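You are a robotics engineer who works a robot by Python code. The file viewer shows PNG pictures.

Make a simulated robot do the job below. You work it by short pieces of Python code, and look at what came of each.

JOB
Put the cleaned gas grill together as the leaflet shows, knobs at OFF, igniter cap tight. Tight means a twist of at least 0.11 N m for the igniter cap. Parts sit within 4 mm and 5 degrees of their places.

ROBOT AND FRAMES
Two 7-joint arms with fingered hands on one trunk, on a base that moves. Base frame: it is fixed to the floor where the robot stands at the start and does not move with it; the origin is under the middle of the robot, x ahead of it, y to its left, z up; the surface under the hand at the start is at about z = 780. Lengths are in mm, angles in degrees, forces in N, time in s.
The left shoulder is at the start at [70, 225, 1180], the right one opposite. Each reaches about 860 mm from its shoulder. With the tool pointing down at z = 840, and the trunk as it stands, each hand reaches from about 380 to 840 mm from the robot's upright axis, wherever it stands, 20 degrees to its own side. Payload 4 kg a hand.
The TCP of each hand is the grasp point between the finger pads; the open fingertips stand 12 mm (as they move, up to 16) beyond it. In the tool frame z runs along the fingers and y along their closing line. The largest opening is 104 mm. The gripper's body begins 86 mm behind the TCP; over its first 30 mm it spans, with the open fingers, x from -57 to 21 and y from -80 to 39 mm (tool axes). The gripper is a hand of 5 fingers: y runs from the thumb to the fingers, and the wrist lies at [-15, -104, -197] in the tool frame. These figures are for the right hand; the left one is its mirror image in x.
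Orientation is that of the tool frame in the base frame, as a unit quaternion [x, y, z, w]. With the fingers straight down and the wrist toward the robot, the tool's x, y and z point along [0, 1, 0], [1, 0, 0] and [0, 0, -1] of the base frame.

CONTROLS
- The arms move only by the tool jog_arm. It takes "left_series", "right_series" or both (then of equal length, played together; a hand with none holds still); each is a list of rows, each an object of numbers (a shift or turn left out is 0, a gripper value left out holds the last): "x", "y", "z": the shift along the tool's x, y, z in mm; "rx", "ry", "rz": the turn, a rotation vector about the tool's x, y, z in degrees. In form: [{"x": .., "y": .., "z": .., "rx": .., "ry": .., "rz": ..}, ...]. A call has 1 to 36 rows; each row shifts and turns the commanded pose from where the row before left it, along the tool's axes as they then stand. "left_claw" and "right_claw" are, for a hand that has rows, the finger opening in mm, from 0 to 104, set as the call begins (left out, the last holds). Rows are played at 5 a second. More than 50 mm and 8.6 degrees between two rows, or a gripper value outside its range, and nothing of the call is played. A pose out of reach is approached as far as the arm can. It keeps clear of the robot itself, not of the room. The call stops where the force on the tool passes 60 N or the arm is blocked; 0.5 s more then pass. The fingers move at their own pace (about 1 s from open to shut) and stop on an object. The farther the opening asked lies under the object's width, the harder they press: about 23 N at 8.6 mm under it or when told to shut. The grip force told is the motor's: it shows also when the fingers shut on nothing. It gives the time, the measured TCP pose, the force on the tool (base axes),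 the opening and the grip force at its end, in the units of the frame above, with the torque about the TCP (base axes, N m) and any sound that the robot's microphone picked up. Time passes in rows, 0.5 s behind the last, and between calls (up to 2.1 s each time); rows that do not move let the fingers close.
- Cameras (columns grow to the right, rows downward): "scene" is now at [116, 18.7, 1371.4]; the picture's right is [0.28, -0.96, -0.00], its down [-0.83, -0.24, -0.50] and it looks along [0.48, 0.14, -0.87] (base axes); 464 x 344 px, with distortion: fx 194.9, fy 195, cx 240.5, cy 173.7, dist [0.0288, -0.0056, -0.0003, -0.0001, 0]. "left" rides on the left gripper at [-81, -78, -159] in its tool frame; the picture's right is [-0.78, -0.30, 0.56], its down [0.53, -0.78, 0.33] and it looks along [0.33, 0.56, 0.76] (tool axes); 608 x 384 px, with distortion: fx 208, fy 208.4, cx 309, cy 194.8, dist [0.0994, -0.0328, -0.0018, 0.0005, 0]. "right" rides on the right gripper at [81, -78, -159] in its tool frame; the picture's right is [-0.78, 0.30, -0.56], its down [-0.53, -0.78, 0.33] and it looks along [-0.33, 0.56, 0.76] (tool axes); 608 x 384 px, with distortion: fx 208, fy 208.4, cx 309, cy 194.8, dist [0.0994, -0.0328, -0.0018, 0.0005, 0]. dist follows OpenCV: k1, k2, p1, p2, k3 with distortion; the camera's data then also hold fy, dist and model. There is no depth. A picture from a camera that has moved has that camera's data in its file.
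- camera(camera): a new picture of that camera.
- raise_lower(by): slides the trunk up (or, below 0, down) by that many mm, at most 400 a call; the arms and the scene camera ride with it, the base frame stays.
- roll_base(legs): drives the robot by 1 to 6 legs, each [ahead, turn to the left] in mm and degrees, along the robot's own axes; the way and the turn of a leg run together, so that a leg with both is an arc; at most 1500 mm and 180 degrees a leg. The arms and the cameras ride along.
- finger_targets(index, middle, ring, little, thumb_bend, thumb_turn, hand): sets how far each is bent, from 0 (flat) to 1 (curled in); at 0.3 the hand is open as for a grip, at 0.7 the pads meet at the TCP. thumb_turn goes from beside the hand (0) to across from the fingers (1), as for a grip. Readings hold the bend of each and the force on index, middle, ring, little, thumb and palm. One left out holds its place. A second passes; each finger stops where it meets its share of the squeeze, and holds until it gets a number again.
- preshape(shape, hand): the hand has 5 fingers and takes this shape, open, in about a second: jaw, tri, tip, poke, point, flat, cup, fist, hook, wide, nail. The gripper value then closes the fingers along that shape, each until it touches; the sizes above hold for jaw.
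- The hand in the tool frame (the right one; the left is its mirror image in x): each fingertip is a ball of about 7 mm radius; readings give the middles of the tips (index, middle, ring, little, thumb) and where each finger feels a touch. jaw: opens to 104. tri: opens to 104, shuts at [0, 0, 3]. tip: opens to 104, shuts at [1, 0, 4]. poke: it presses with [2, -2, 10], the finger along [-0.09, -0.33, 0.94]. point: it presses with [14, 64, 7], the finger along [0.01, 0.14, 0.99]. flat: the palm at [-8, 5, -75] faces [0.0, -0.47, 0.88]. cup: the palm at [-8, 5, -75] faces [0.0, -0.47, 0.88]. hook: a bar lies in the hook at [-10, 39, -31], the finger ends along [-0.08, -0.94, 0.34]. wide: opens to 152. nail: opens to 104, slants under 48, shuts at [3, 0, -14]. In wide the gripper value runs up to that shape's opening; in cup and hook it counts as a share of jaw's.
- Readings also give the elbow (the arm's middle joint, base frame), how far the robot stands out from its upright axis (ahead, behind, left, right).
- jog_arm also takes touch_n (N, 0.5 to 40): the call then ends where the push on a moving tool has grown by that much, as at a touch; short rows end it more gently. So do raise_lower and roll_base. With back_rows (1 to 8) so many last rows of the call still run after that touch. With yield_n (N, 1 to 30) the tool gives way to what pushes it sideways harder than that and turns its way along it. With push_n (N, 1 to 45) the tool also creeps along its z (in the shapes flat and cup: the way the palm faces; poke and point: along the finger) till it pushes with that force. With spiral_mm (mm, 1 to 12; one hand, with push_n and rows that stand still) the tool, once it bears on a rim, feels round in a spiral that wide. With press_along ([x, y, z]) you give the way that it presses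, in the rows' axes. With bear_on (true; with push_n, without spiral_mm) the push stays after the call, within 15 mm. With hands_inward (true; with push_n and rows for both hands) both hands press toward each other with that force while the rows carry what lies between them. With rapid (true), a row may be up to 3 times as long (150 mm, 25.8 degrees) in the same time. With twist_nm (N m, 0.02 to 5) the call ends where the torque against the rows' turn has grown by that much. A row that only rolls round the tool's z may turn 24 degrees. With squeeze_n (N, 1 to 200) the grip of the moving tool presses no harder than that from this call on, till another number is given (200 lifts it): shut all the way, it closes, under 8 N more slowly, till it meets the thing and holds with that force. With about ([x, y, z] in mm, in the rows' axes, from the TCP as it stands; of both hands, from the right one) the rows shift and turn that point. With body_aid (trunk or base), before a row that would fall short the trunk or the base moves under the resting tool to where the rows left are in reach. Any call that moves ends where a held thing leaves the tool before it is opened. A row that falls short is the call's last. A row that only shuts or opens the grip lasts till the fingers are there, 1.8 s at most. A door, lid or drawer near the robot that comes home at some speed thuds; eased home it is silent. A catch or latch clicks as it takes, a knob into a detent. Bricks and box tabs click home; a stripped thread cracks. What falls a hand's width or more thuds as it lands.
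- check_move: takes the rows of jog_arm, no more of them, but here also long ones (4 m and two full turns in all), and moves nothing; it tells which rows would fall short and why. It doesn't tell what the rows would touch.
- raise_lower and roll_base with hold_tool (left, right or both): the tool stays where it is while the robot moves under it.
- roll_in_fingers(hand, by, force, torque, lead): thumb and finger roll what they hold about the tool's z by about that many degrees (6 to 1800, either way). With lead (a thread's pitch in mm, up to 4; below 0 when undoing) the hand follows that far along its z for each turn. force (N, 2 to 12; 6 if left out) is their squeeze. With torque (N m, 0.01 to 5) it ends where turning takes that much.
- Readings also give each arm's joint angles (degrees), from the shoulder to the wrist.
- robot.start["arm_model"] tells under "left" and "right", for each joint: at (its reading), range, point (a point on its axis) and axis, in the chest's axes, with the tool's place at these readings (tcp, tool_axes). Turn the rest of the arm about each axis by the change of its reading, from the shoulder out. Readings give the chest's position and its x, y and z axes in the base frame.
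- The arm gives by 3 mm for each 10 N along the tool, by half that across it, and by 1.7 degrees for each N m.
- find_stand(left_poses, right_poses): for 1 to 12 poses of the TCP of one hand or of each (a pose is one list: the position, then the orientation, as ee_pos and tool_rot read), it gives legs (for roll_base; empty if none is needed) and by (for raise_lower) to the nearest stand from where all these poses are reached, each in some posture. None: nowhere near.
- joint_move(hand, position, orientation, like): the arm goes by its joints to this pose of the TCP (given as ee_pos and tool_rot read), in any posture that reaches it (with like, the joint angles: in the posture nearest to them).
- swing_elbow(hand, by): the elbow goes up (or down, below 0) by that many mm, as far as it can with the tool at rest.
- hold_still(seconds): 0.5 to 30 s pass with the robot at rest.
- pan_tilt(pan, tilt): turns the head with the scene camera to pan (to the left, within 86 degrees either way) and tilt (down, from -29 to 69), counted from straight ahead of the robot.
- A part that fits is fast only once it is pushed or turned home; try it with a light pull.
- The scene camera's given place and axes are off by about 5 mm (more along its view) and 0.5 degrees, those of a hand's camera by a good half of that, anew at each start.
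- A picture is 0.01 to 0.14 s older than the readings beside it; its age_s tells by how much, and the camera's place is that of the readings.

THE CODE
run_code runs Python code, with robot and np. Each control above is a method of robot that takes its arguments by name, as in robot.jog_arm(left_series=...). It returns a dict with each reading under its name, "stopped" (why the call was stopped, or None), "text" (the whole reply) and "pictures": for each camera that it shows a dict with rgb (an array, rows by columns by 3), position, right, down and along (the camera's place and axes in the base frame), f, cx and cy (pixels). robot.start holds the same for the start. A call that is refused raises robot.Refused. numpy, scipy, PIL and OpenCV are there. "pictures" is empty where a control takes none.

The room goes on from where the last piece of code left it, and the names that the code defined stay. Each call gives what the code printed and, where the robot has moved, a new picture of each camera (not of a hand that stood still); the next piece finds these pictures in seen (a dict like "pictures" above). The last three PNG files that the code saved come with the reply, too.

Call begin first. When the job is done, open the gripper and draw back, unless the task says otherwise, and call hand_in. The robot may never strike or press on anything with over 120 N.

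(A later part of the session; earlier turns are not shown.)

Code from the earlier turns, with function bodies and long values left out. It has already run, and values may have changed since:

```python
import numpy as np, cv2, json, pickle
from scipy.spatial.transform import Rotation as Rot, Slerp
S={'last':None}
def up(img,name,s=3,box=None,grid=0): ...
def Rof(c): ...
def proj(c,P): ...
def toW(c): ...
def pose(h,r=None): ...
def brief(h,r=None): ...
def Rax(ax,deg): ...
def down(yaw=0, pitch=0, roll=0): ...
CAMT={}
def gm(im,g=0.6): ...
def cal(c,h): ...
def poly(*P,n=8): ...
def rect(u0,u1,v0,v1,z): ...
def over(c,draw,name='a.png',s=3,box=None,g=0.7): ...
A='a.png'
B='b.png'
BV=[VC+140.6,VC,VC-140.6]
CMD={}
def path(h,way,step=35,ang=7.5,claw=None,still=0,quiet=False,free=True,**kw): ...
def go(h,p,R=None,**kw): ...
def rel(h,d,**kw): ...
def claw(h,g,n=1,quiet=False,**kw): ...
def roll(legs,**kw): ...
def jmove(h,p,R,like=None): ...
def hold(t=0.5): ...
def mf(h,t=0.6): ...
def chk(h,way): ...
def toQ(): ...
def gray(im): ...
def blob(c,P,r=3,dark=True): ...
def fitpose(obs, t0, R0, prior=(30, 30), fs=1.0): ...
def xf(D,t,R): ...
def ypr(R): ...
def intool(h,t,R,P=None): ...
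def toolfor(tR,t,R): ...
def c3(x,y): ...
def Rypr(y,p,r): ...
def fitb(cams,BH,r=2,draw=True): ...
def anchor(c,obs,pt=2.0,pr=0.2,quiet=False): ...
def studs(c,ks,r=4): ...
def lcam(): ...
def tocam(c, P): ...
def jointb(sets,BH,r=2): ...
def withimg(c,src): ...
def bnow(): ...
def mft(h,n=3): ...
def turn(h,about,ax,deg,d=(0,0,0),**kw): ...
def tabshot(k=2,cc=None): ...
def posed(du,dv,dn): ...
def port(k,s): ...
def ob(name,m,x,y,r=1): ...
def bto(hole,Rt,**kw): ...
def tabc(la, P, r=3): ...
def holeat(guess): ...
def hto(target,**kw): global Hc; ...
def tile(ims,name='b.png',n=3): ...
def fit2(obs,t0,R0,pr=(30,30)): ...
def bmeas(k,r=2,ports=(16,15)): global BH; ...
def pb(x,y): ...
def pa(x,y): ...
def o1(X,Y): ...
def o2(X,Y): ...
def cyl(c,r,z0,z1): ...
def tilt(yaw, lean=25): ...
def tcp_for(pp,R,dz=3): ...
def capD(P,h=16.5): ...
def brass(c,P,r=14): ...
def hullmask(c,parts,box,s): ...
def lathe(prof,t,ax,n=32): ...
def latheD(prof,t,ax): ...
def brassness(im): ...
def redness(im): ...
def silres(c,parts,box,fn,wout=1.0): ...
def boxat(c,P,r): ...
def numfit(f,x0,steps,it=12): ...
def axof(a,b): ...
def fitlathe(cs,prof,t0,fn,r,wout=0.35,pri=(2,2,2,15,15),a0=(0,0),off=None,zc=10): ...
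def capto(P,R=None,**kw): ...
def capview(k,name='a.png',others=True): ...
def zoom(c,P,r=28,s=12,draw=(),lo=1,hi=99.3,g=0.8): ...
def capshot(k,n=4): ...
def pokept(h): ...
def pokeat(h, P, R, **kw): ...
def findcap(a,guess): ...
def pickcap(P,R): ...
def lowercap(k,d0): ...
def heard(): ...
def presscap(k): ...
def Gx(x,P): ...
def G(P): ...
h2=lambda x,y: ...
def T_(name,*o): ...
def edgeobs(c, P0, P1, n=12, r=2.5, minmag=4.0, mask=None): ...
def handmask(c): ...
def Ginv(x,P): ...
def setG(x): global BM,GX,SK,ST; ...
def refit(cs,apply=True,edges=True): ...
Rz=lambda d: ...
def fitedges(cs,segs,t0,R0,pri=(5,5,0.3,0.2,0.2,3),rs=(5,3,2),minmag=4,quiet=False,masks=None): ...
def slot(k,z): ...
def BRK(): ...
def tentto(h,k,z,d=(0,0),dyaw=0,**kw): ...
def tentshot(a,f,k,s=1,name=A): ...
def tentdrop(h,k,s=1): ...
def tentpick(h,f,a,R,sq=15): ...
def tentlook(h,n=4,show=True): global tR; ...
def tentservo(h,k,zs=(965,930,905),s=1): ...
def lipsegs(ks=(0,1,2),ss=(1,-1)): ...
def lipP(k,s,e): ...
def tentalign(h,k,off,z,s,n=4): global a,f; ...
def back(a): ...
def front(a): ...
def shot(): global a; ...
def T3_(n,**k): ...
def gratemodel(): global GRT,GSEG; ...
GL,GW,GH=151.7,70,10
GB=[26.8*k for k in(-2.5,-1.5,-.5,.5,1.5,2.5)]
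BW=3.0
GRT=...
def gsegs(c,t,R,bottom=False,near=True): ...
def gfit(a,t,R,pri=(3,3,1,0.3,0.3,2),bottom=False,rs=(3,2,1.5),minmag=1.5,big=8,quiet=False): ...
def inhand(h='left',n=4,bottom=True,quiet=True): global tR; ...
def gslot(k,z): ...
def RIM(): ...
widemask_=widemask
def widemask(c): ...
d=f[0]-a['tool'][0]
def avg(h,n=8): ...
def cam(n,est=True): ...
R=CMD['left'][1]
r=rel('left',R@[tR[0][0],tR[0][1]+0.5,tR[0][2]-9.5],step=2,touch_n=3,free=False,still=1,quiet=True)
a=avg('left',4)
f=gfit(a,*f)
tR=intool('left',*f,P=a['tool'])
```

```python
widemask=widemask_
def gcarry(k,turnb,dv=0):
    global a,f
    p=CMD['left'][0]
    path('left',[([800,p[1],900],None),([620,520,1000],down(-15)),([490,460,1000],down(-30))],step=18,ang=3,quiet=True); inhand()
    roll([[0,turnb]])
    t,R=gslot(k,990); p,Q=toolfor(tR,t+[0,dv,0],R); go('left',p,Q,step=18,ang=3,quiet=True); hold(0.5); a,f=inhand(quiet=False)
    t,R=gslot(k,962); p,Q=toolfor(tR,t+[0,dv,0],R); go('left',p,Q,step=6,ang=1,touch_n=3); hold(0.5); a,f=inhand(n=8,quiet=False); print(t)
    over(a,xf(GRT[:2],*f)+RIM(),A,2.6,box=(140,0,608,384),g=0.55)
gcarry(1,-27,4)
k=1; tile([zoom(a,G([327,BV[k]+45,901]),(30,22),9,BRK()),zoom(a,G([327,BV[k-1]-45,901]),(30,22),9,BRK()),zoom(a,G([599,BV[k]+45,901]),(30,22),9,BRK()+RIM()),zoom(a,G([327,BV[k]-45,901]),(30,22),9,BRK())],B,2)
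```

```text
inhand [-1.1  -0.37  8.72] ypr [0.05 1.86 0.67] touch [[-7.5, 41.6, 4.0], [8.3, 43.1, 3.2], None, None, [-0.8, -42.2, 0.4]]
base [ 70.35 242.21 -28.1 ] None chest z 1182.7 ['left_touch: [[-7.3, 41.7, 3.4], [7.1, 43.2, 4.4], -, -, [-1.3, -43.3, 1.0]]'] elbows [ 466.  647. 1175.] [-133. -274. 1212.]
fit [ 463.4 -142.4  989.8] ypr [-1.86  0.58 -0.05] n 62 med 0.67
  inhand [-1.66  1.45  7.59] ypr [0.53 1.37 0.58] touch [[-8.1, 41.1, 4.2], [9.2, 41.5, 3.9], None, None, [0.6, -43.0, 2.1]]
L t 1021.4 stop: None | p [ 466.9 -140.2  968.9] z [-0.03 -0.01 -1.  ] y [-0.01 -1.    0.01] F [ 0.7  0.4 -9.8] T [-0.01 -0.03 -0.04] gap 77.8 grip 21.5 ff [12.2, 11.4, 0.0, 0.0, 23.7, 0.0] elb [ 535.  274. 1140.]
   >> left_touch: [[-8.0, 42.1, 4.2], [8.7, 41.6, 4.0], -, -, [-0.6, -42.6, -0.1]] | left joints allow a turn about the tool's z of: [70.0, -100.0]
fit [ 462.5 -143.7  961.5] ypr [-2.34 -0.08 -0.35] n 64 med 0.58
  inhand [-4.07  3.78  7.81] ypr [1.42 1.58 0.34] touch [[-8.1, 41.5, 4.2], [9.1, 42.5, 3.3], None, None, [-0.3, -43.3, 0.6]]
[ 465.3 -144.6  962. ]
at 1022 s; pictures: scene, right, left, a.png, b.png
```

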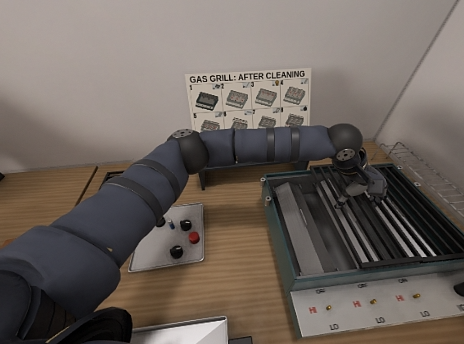

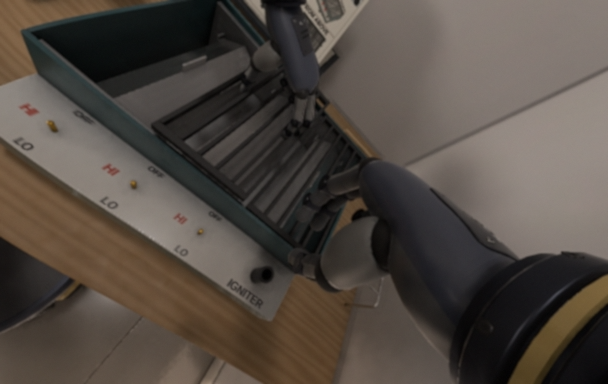

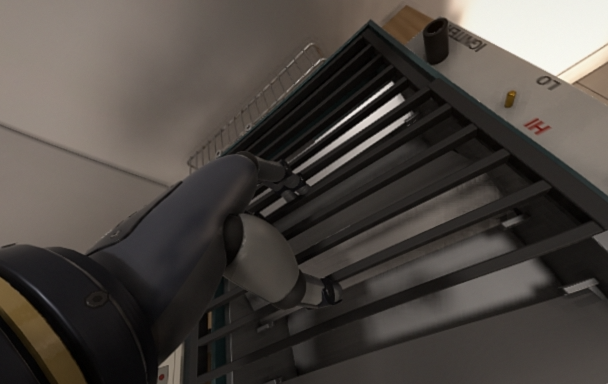

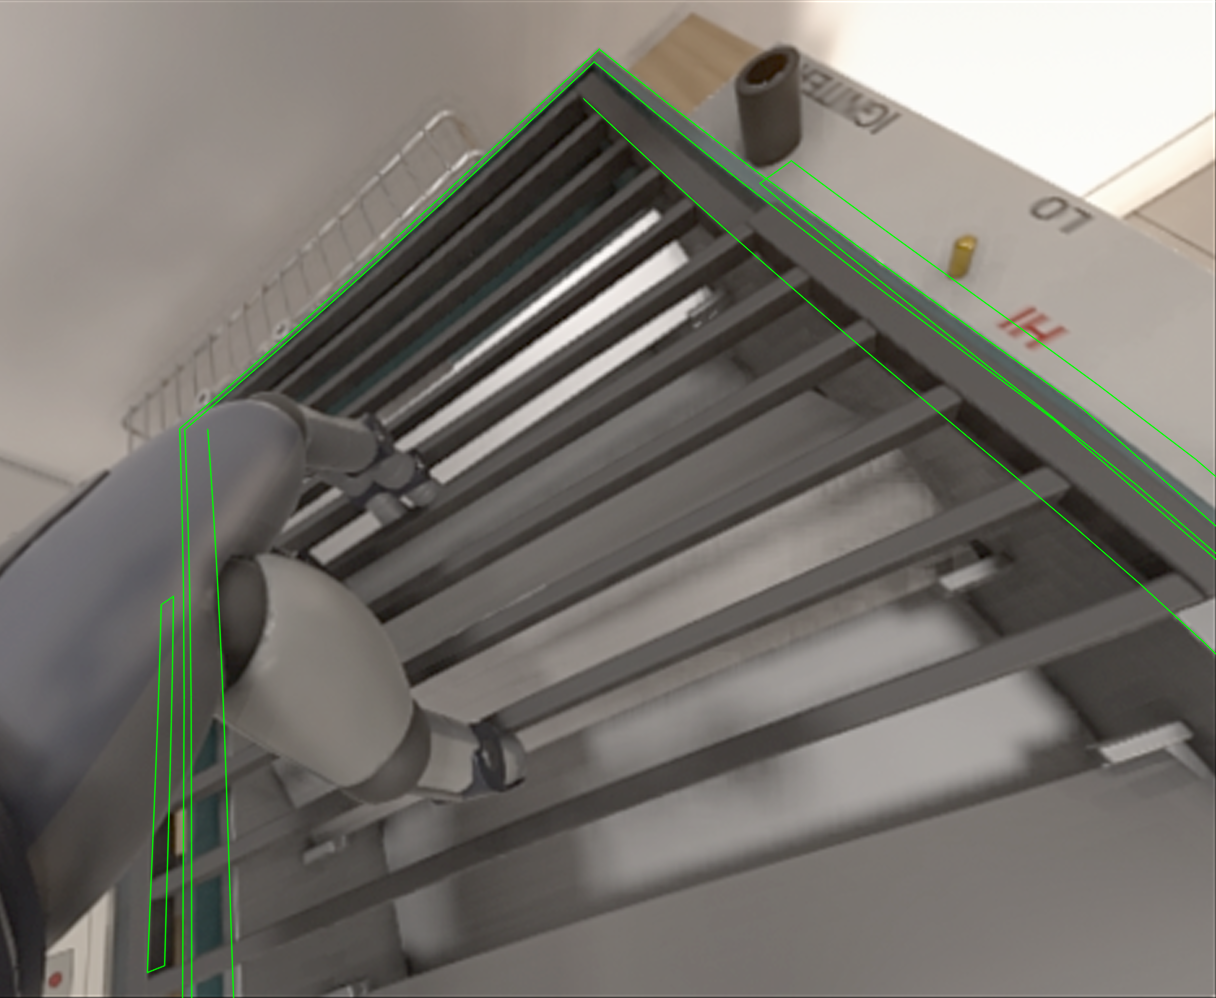

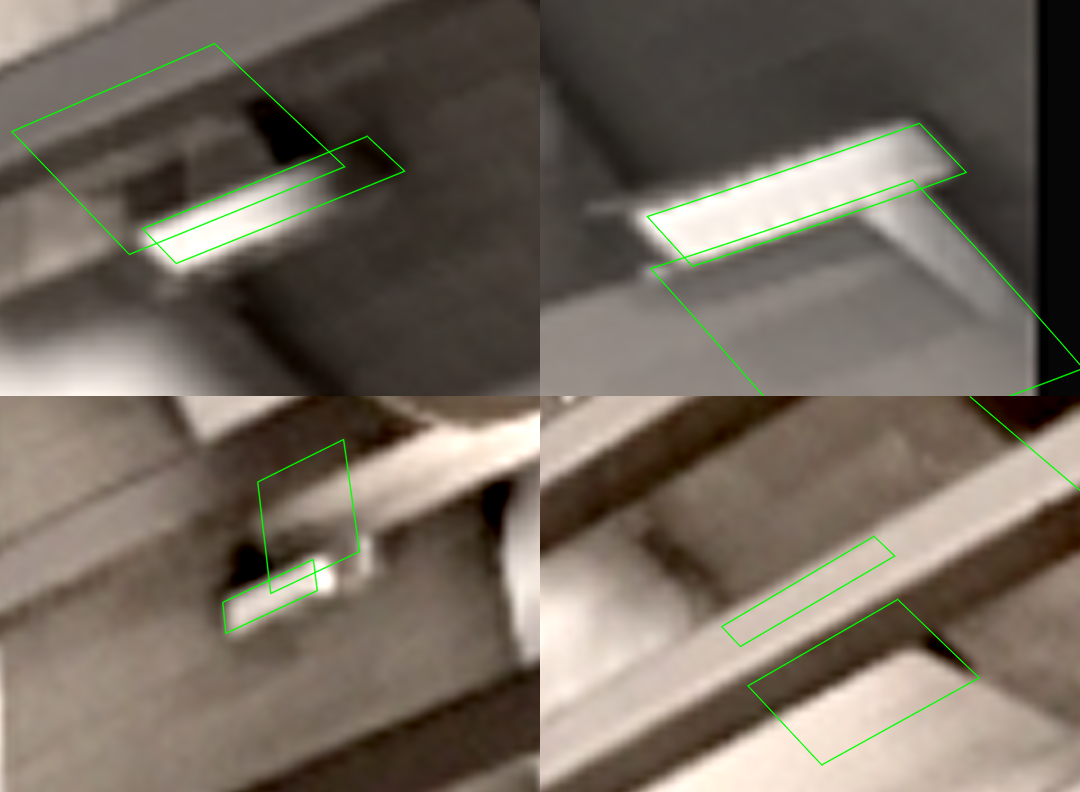

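```python
def gsegs2(c,t,R):
    o=gsegs(c,t,R,True); cp=R.T@(c['position']-t)
    for s in (1,-1):
        for i in range(5):
            o.append(([s*(GL-9.5),GB[i]+7,GH],[s*(GL-9.5),GB[i+1]-7,GH],2))
    return o
def gscore(a,t,R):
    m=widemask(a); e=[];n=0
    for p0,p1,k in gsegs2(a,t,R):
        E=edgeobs(a,t+R@np.array(p0,float),t+R@np.array(p1,float),k,1.5,1.5,m); e+=[abs((proj(a,P)-q)@nn) for P,q,nn in E]
    return np.sum(np.exp(-(np.array(e)/0.4)**2))
def gsearch(a,t0,R0,pitches=(-2,0,2,4,6,8)):
    best=None
    for pp in pitches:
        R=R0@Rax([0,1,0],pp+1e-6); t,R=fitedges([a],gsegs2(a,t0,R),t0,R,pri=(1.5,1,1.5,0.7,1.5,0.7),rs=(3,2,1.5),minmag=1.5,masks=[widemask(a)],quiet=True); sc=gscore(a,t,R)
        if best is None or sc>best[0]: best=(sc,t,R)
    print('gsearch',best[1].round(1),ypr(best[2]).round(2),'score',round(best[0])); return best[1],best[2]
p,R=a['tool']; tR0=(np.array([0,-0.8,7.]),np.diag([1.,-1,-1]))
f=gsearch(a,p+R@tR0[0],R@tR0[1],pitches=(-10,-8,-6,-4,-2,0,2)); tR=intool('left',*f,P=a['tool']); print(tR[0],ypr(tR[1]@Rax([1,0,0],180)))
over(a,xf(GRT,*f),A,2.6,box=(140,0,608,384),g=0.55)
```

```text
gsearch [ 463.6 -139.5  960.4] [-0.88 -3.31 -0.1 ] score 65
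[-2.98 -0.54  8.86] [-0.    4.82  0.55]
at 1022 s; pictures: a.png
```

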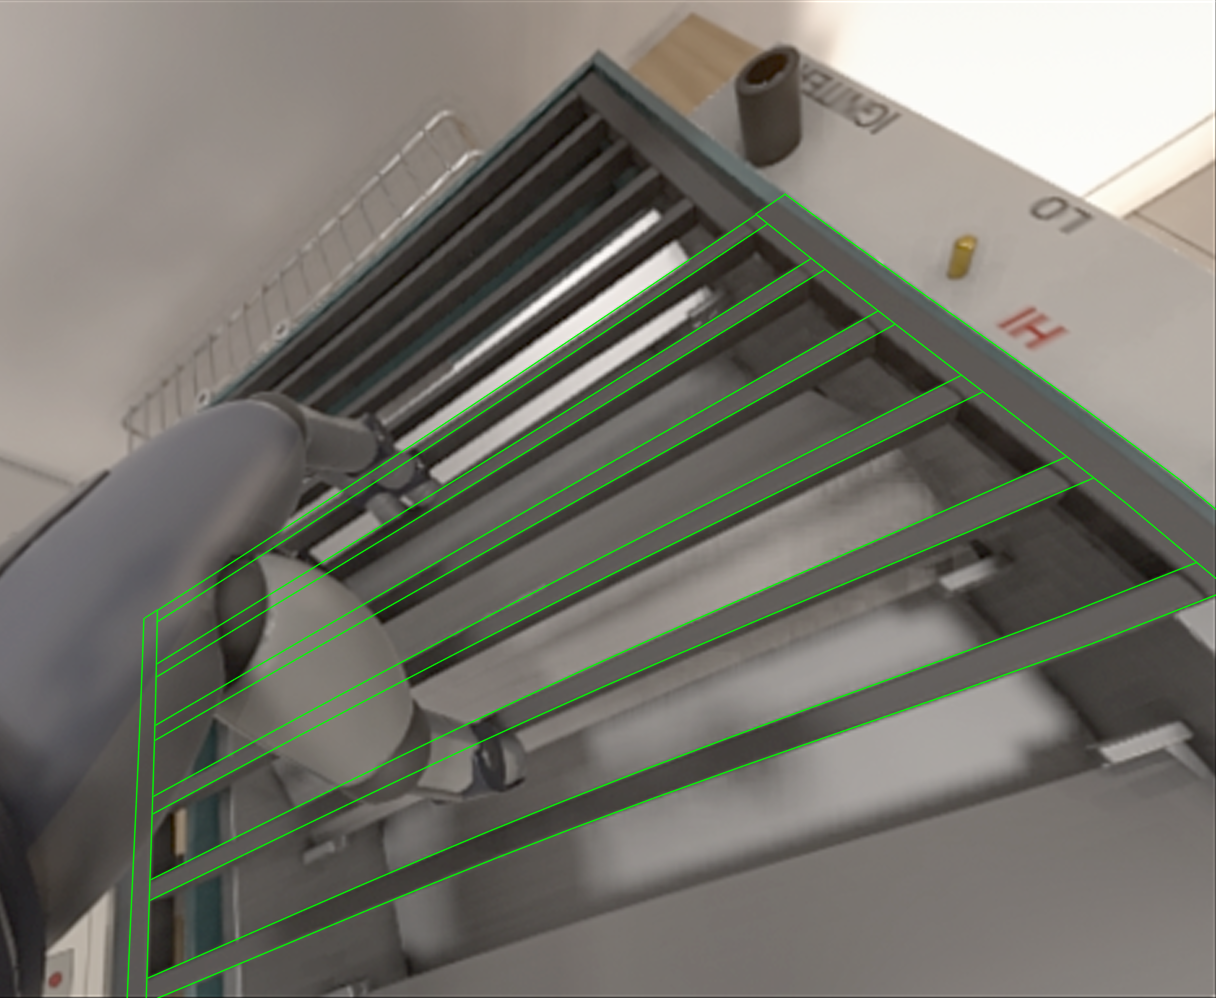

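```python
def gsearch(a,t0,R0,pitches=(-2,0,2)):
    best=None
    for pp in pitches:
        R=R0@Rax([0,1,0],pp+1e-6); sg=[s for s in gsegs2(a,t0,R) if abs(s[0][0])<GL]
        t,R=fitedges([a],sg,t0,R,pri=(0.5,1,1,0.7,1.5,0.7),rs=(3,2,1.5),minmag=1.5,masks=[widemask(a)],quiet=True); sc=gscore(a,t,R)
        if best is None or sc>best[0]: best=(sc,t,R)
    print('gsearch',best[1].round(1),ypr(best[2]).round(2),'score',round(best[0])); return best[1],best[2]
def ginh(n=4):
    global tR,a,f
    a=avg('left',n); p,R=a['tool']; f=gsearch(a,p+R@tR[0],R@tR[1]); tR=intool('left',*f,P=a['tool']); print('   inhand',tR[0].round(1),ypr(tR[1]@Rax([1,0,0],180)).round(1))
tR=(np.array([0.3,-0.6,8.3]),tR[1]); ginh()
def gto(k,z,dv=0,du=0,**kw):
    t,R=gslot(k,z); p,Q=toolfor(tR,t+[du,dv,0],R); return go('left',p,Q,**kw)
gto(1,958,dv=4,ang=1,step=3,quiet=True); hold(0.5); ginh(); over(a,xf(GRT,*f)+RIM(),A,2.6,box=(140,0,608,384),g=0.55)
```

```text
gsearch [ 466.4 -139.5  959.6] [-0.94 -2.73  0.11] score 73
   inhand [-0.1 -0.5  9.5] [0.1 4.2 0.8]
gsearch [ 464.7 -140.7  957.5] [-2.55 -1.85  0.04] score 67
   inhand [ 0.2 -0.6  9.8] [1.4 6.  0.7]
at 1023 s; pictures: scene, a.png
```

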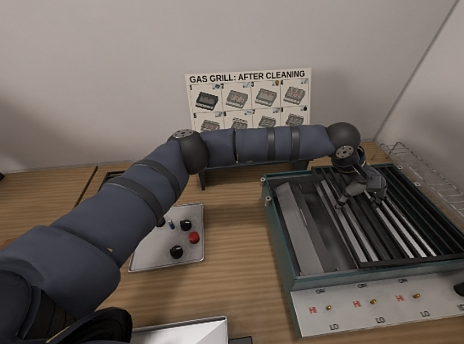

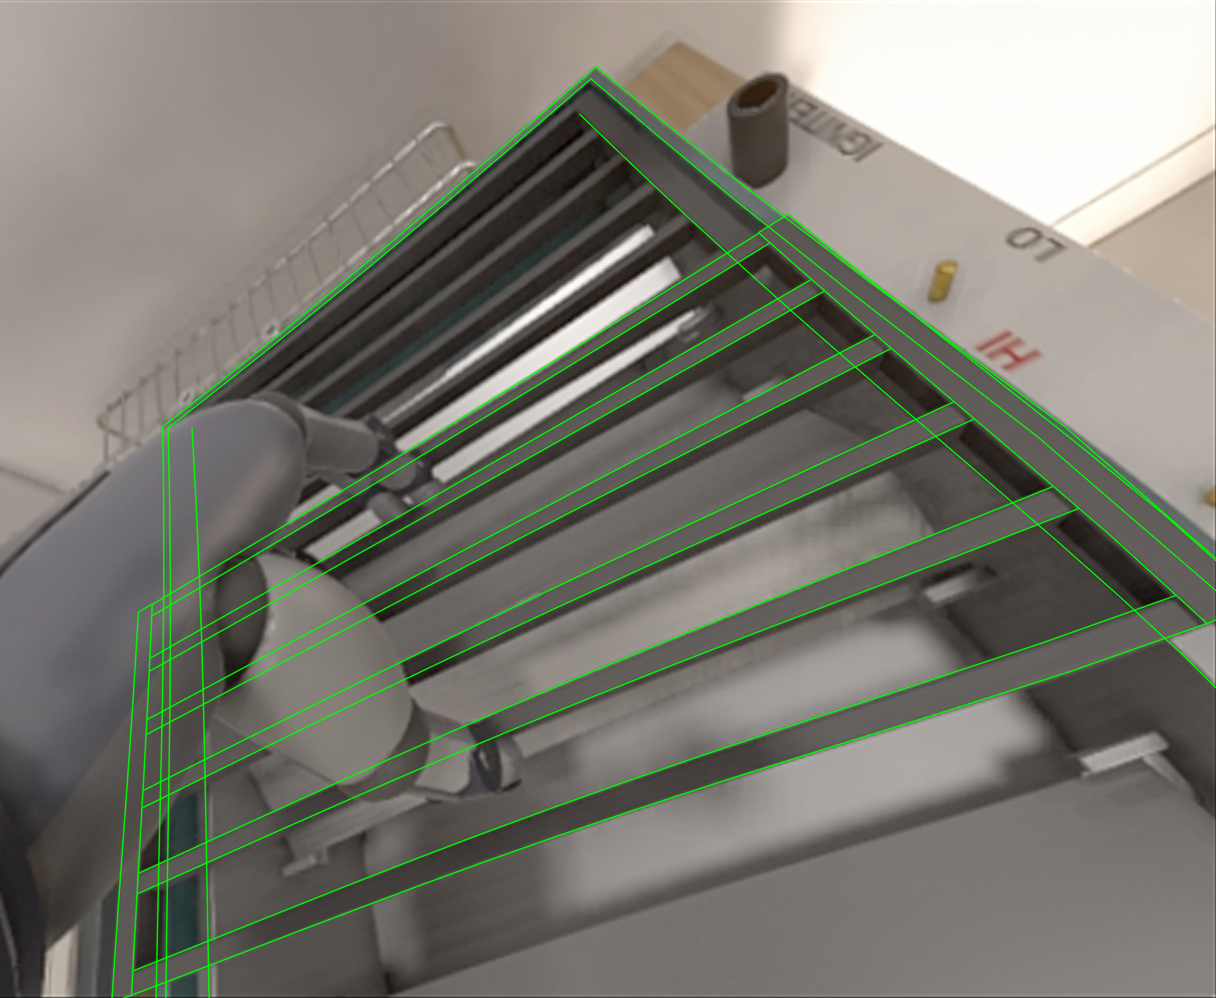

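```python
mft('left',1)
turn('left',f[0],[0,0,1],1.2,[0.8,0,1],quiet=True,free=False); hold(0.5); ginh()
for i in range(6):
    rel('left',[0,0,-2.5],quiet=True,free=False); F,T=mft('left',1)
    if F[2]>-8.5: break
ginh(); over(a,xf(GRT[:2],*f)+RIM(),A,2.6,box=(140,0,608,384),g=0.55); up(gm(cam('right'),0.55),B,3,box=(100,20,400,300))
```

```text
F [ -0.38   0.15 -10.06] T [ 0.02  0.01 -0.02] p [ 465.3 -142.4  966.4] cmd [ 466.  -141.2  967.2]
gsearch [ 465.6 -141.8  958.9] [-0.51 -0.51  0.13] score 62
   inhand [-0.3 -0.6  9.9] [0.4 4.8 0.9]
  F [  0.23  -0.11 -10.04] T [-0.03 -0.05  0.04] p [ 465.7 -140.5  966.1] cmd [ 466.8 -141.1  965.7]
  F [ -0.06  -0.31 -10.29] T [-0.01  0.01 -0.03] p [ 466.6 -140.4  962.8] cmd [ 466.8 -141.1  963.2]
  F [  0.14   0.22 -10.05] T [-0.01  0.02 -0.04] p [ 466.  -141.3  960.2] cmd [ 466.8 -141.1  960.7]
  F [  0.11   0.05 -10.2 ] T [-0.01 -0.04 -0.02] p [ 466.1 -140.2  958.8] cmd [ 466.8 -141.1  958.2]
  F [  0.37   0.14 -10.26] T [ 0.02 -0.04  0.  ] p [ 465.8 -140.4  956.8] cmd [ 466.8 -141.1  955.7]
  F [  0.04   0.32 -10.17] T [-0.03  0.03 -0.05] p [ 465.8 -140.1  954.3] cmd [ 466.8 -141.1  953.2]
gsearch [ 464.5 -139.7  943.9] [-0.25 -0.94 -0.2 ] score 68
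   inhand [-0.3 -0.7  9.9] [0.2 5.3 0.5]
at 1032 s; pictures: scene, left, a.png, b.png
```

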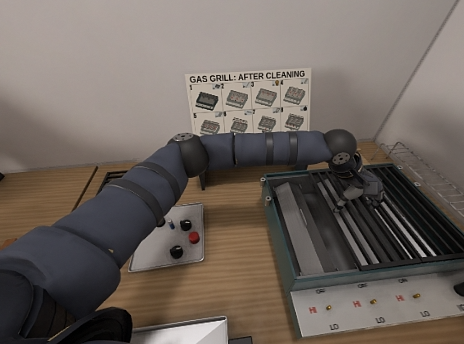

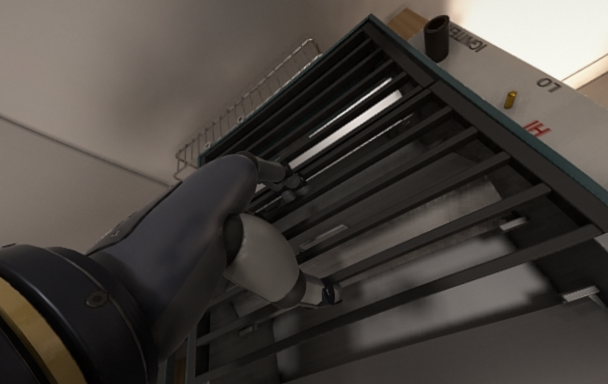

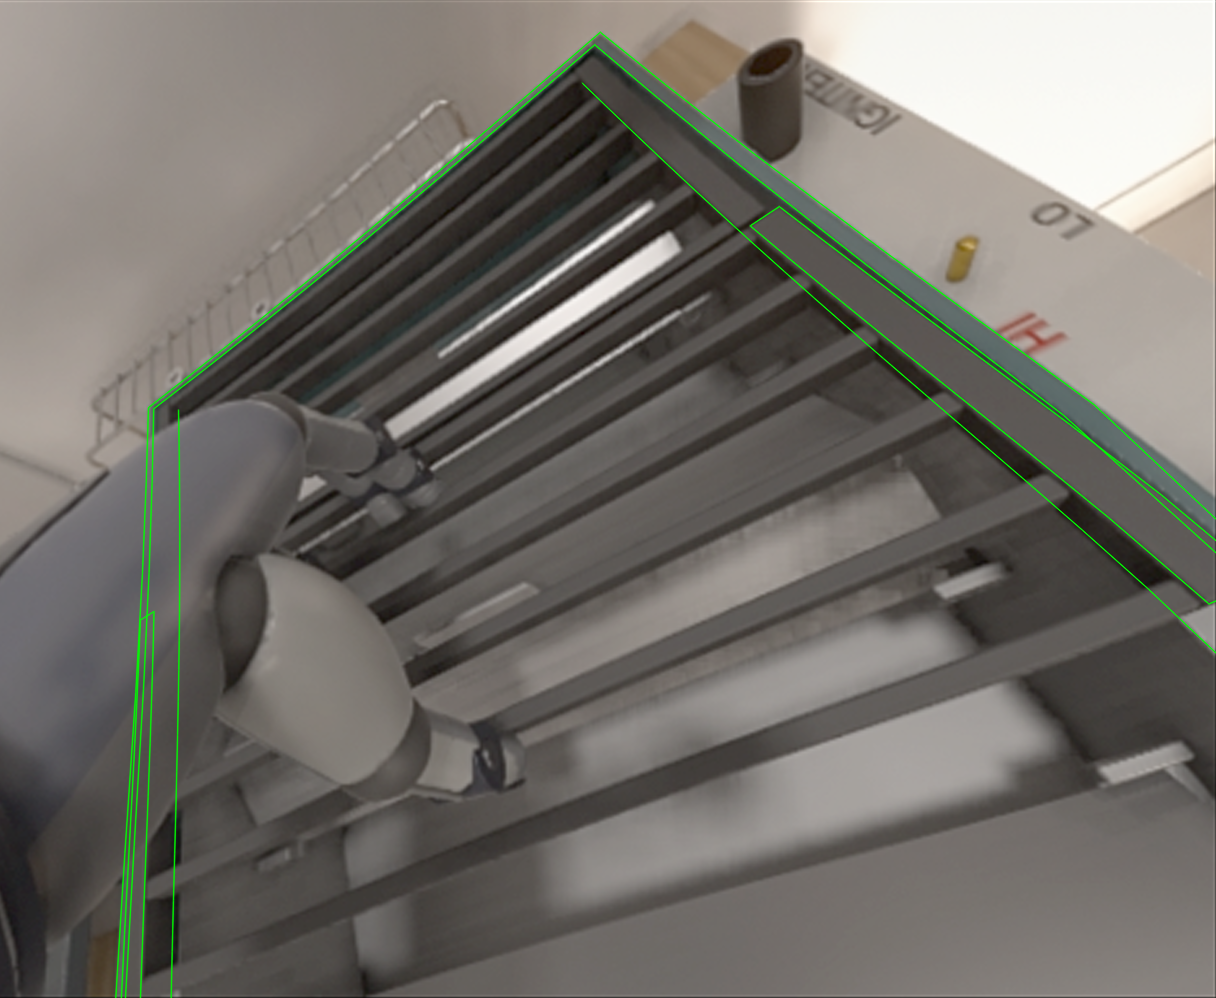

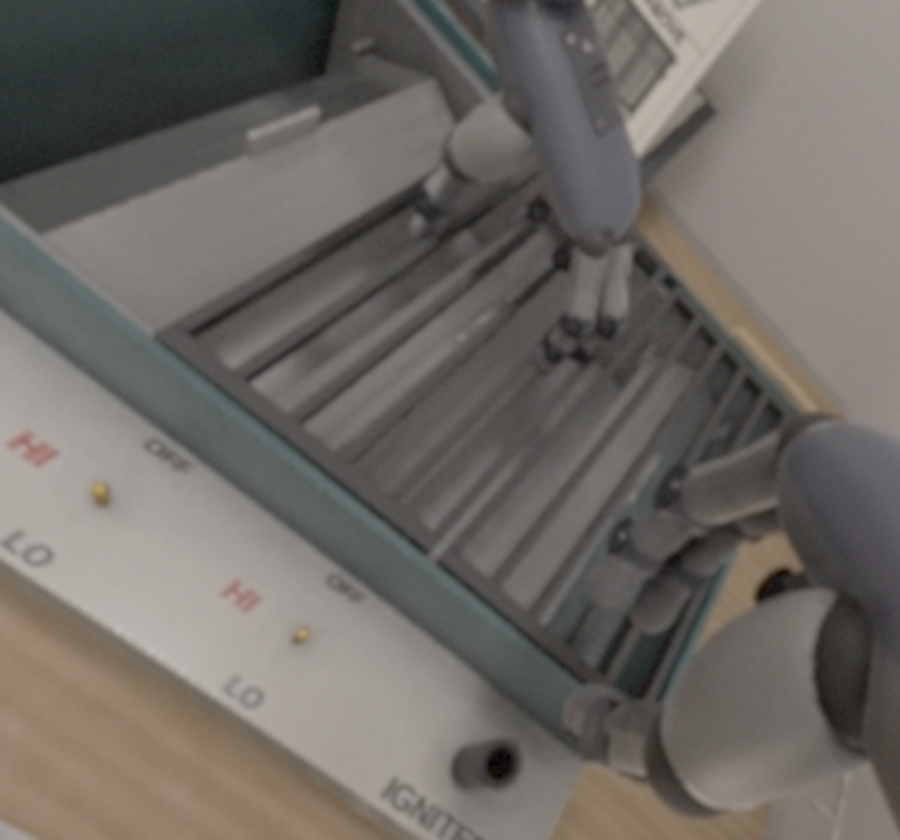

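```python
turn('left',f[0],[0,0,1],-0.8,[0,-2.5,0.5],quiet=True,free=False); F,T=mft('left',1)
for i in range(2):
    rel('left',[0,-1.2,0],quiet=True,free=False); F,T=mft('left',1)
    if F[1]>1.2: break
ginh()
for i in range(8):
    rel('left',[0,0,-1.6],quiet=True,free=False); F,T=mft('left',1)
    if F[2]>-2.5: break
ginh(); print(gslot(1,940.5)[0])
claw('left',87,4); rel('left',[0,0,18],step=3,touch_n=3,free=False,quiet=True)
def gcheck(ks,p):
    global a
    go('left',p,down(-91),quiet=True); hold(0.5); a=avg('left',8); D=RIM()
    for k in ks:
        t,R=gslot(k,940.5); ff=fitedges([a],[s for s in gsegs2(a,t,R) if abs(s[0][0])<GL],t,R,pri=(2,3,1,0.3,0.3,1),rs=(4,2.5,1.5),minmag=1.5,masks=[widemask(a)]); print('    nominal',t.round(1)); D+=xf(GRT,*ff)
    over(a,D,A,2.6,box=(140,0,608,384),g=0.55); over(a,[],B,2.6,box=(140,0,608,384),g=0.55)
gcheck((1,2),[490,-130,1030])
```

```text
F [  0.34   0.1  -10.48] T [-0.02  0.01 -0.06] p [ 466.2 -143.5  954. ] cmd [ 466.8 -143.7  953.7]
  F [ -0.18  -0.22 -10.23] T [-0.03 -0.03  0.  ] p [ 466.3 -144.5  954.9] cmd [ 466.8 -144.9  953.7]
  F [  0.26   0.48 -10.4 ] T [ 0.01 -0.01  0.  ] p [ 466.6 -145.8  954.4] cmd [ 466.8 -146.1  953.7]
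gsearch [ 465.1 -144.9  944.6] [-0.97 -1.   -0.01] score 68
   inhand [-0.4 -0.8 10. ] [0.1 5.3 0.6]
  F [ -0.51  -0.21 -10.34] T [ 0.02 -0.04  0.03] p [ 466.5 -147.4  952. ] cmd [ 466.8 -146.1  952.1]
  F [  0.15   0.06 -10.12] T [-0.01 -0.02  0.01] p [ 466.7 -146.2  951. ] cmd [ 466.8 -146.1  950.5]
  F [-0.03  0.08 -9.73] T [-0.05 -0.01  0.03] p [ 466.5 -145.3  949. ] cmd [ 466.8 -146.1  948.9]
  F [-0.73 -0.45 -8.48] T [-0.02 -0.01  0.02] p [ 466.9 -145.3  948.9] cmd [ 466.8 -146.1  947.3]
  F [ 0.93 -0.9  -3.5 ] T [-0.01  0.01  0.08] p [ 466.6 -145.4  948.5] cmd [ 466.8 -146.1  945.7]
  F [ 1.91 -1.72 -0.38] T [-0.   -0.01  0.05] p [ 466.4 -146.4  948.5] cmd [ 466.8 -146.1  944.1]
gsearch [ 465.1 -145.8  939.4] [-0.89 -0.43 -0.23] score 72
   inhand [-0.4 -0.3  9.4] [0.2 4.6 0.6]
[ 465.3 -144.6  940.5]
L t 1044.8 stop: None | p [ 465.3 -144.2  950.1] z [-0.08 -0.01 -1.  ] y [-0.01 -1.    0.01] F [ 0.4  0.2 -0.1] T [-0.01  0.04  0.01] gap 86.1 grip 0.1 ff [0.0, 0.1, 0.1, 0.0, 0.1, 0.0] elb [ 531.  269. 1127.]
   >> left_mean force: [0.15, -0.01, -1.32] | right_mean force: [-0.08, 0.18, 0.11] | left joints allow a turn about the tool's z of: [70.0, -100.0]
fit [ 464.6 -145.8  938.8] ypr [-1.09 -0.1   0.04] n 86 med 0.09
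    nominal [ 465.3 -144.6  940.5]
fit [ 464.1 -288.   940.7] ypr [-1.73 -0.18  0.02] n 87 med 0.13
    nominal [ 462.5 -286.6  940.5]
at 1048 s; pictures: scene, left, a.png, b.png
```

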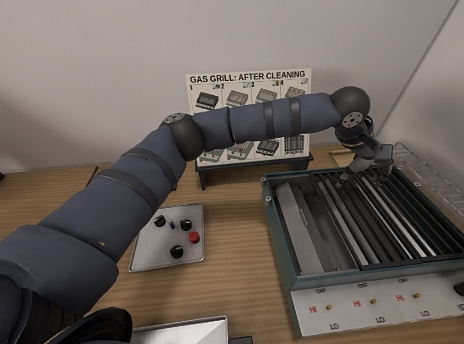

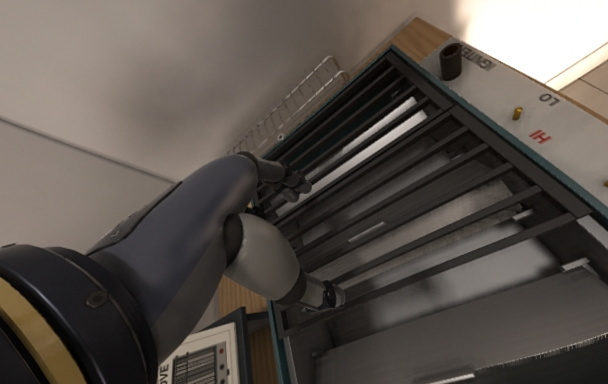

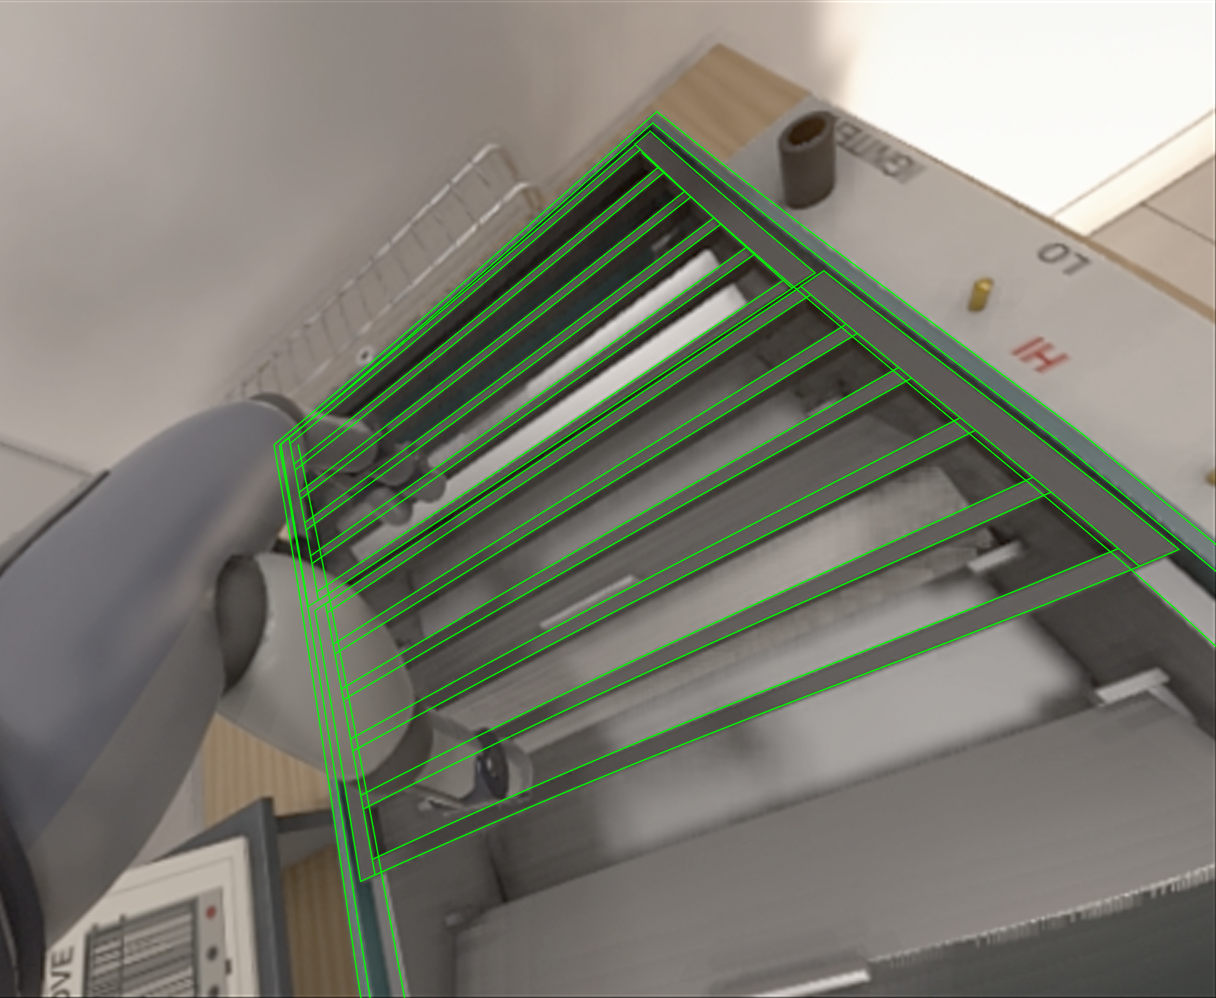

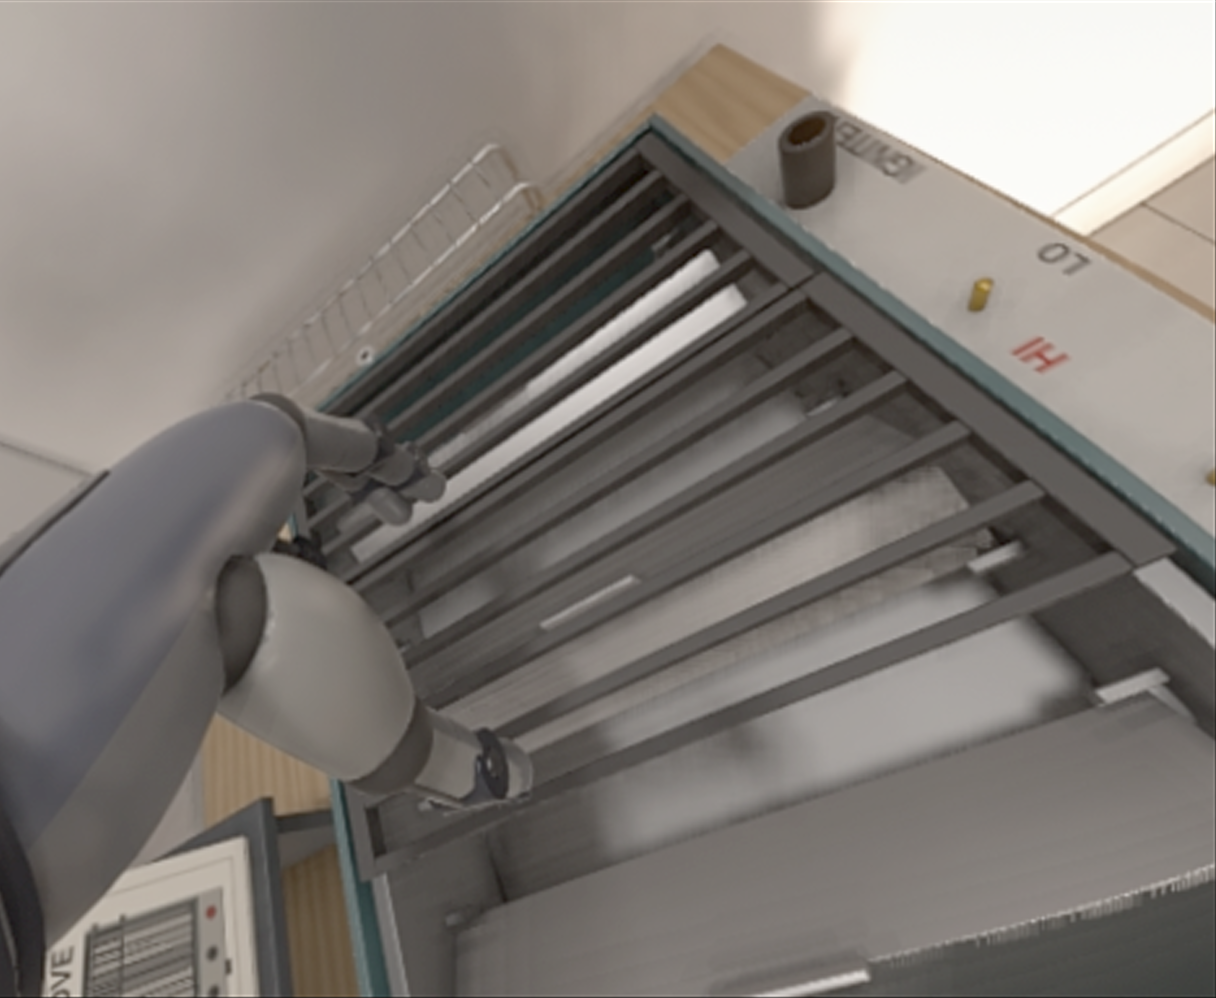

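```python
GL,GW=150.3,69.3; GB=[26.53*k for k in(-2.5,-1.5,-.5,.5,1.5,2.5)]; GV=BV
GRT=[rect(-GL,-GL+9,-GW,GW,GH),rect(GL-9,GL,-GW,GW,GH)]+[poly([-GL+9,y+s*BW,GH-.3],[GL-9,y+s*BW,GH-.3],n=14) for y in GB for s in(1,-1)]
path('left',[([520,200,1020],down(-58))],quiet=True,claw=88)
roll([[0,27]])
G3=(np.array([815,548,780.3]),Rz(90.3))
path('left',[([700,530,950],down(-10)),([816,547,850],down(0.3)),([816,547,812],None)],quiet=True,still=1); hold(0.5); a=avg('left',8); brief('left')
f=gfit(a,*G3,bottom=True); tR=intool('left',*f,P=a['tool']); print(tR[0],a['tool'][0]); over(a,xf(GRT,*f),A,3,box=(200,40,608,384),g=0.45)
```

```text
base [ 69.33 243.16  -1.3 ] None chest z 1185.5 [] elbows [ 297.  766. 1180.] [ 121. -311. 1215.]
L t 1056.8 stop: None | p [816.3 546.5 811.7] z [-0. -0. -1.] y [ 1.  0. -0.] F [0.7 0.8 0.5] T [ 0.02 -0.   -0.01] gap 87.4 grip 0.0 ff [0.1, 0.0, 0.0, 0.1, 0.0, 0.0] elb [ 422.  624. 1088.]
   >> left_mean force: [-0.14, -0.47, -0.25] | right_mean force: [0.06, -0.14, -0.1]
fit [816.  547.1 780.8] ypr [89.7  -0.04  0.01] n 87 med 0.09
[ 1.33  0.75 30.82] [815.25 545.95 811.59]
at 1057 s; pictures: scene, right, left, a.png
```

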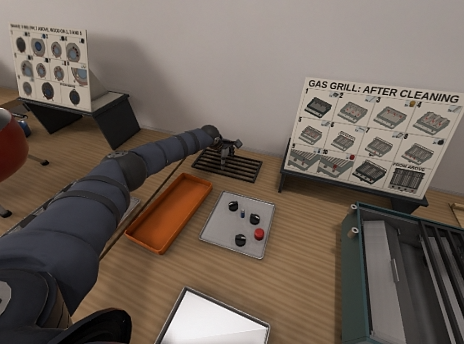

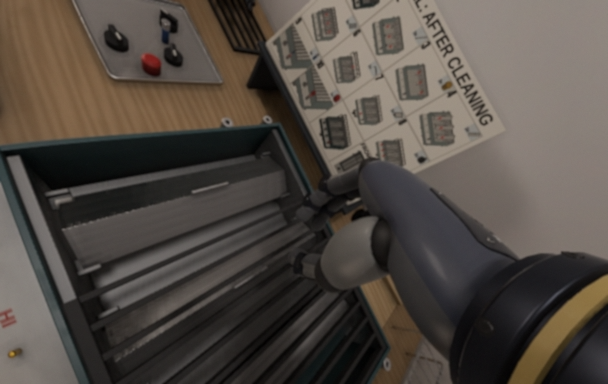

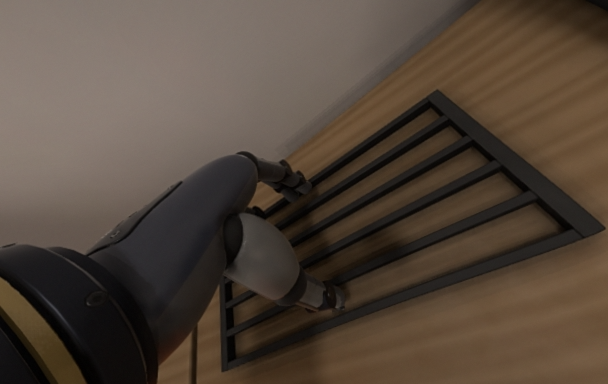

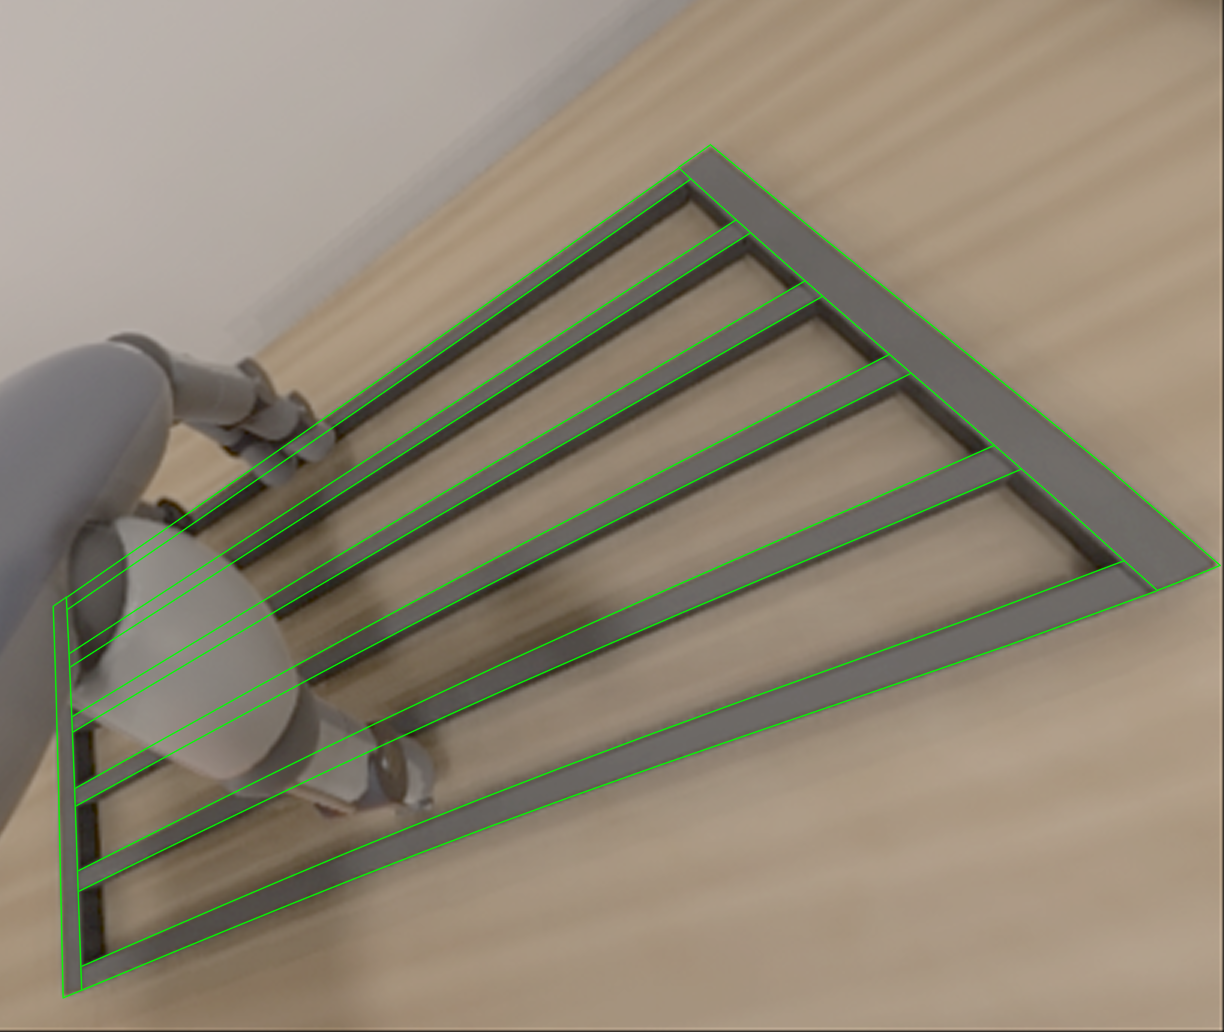

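```python
R=CMD['left'][1]
go('left',CMD['left'][0]+R@[tR[0][0]-1.2,tR[0][1]+1.6,12],down(-0.3,0.8),quiet=True,free=False)
r=rel('left',[0,0,-14],step=2,touch_n=3,free=False); F,T=mft('left',1); brief('left')
a=avg('left',4); f=gfit(a,*f,bottom=True); tR=intool('left',*f,P=a['tool']); print(tR[0])
if tR[0][2]<13:
    claw('left',70,6,squeeze_n=200); inhand()
    r=rel('left',[0,0,14],step=2.5,free=False,quiet=True); mft('left',1); inhand(); hold(2); inhand()
```

```text
L t 1059.4 stop: stopped in row 7 (left hand): the force on the tool changed by as much as was asked; the commanded pose now lies on the row's line, as far along as the tool got | p [820.  547.  790.7] z [ 0.01  0.   -1.  ] y [ 1.   -0.    0.01] F [-0.1 -1.1 -0.4] T [-0.   -0.01  0.01] gap 86.9 grip 0.1 ff [0.0, 0.2, 0.0, 0.0, 0.4, 0.1] elb [ 422.  619. 1072.]
   >> left_touch: [-, -, -, -, [-0.3, -50.1, 9.0]] | left joints allow a turn about the tool's z of: [10.0, -60.0] | stopped in row 7 (left hand): the force on the tool changed by as much as was asked; the commanded pose now lies on the row's line, as far along as the tool got
  F [-0.25  0.04  1.27] T [ 0.   -0.08  0.01] p [820.  547.  790.9] cmd [820.  547.  790.7]
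L t 1059.9 stop: None | p [820.  547.  790.9] z [ 0.02 -0.   -1.  ] y [ 1.   -0.    0.02] F [-0.4 -0.2  1.5] T [ 0.   -0.08  0.01] gap 86.8 grip 0.0 ff [0.0, 1.7, 0.0, 0.0, 0.3, 0.1] elb [ 422.  619. 1072.]
   >> left_mean force: [-0.25, -0.02, 1.27] | left_touch: [-, [10.3, 52.4, 12.3], -, -, -] | right_mean force: [-0.03, -0.28, -0.2]
fit [817.1 547.1 781.1] ypr [89.65 -0.05 -0.02] n 83 med 0.07
[ 0.67 -1.9   9.91]
L t 1061.6 stop: None | p [820.2 547.1 791.1] z [ 0.01  0.   -1.  ] y [ 1.   -0.    0.01] F [ 2.1 -0.3  4.1] T [0.01 0.02 0.  ] gap 83.5 grip 23.3 ff [11.4, 11.3, 0.0, 0.0, 22.6, 0.1] elb [ 421.  617. 1071.]
   >> left_mean force: [0.66, 0.38, 2.04] | left_touch: [[-9.2, 40.5, 4.5], [8.3, 41.8, 5.0], -, -, [0.7, -46.5, 3.1]] | right_mean force: [0.07, 0.0, -0.22] | left joints allow a turn about the tool's z of: [10.0, -60.0]
  inhand [ 0.51 -2.19 10.39] ypr [0.03 0.01 0.85] touch [[-9.2, 40.5, 4.5], [8.3, 41.8, 5.0], None, None, [0.7, -46.5, 3.1]]
  F [ -0.18   0.06 -10.43] T [0. 0. 0.] p [818.6 547.8 803.1] cmd [820.  547.  804.7]
  inhand [-0.06 -2.16 10.99] ypr [-0.19 -0.3   0.82] touch [[-9.2, 42.1, 3.6], [7.6, 41.7, 3.9], None, None, [-1.6, -43.9, 1.9]]
  inhand [ 0.29 -2.32 10.94] ypr [ 0.16 -0.25  0.92] touch [[-9.3, 41.4, 4.6], [8.3, 40.8, 4.1], None, None, [-0.3, -43.6, 2.0]]
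at 1067 s; pictures: scene, left
```

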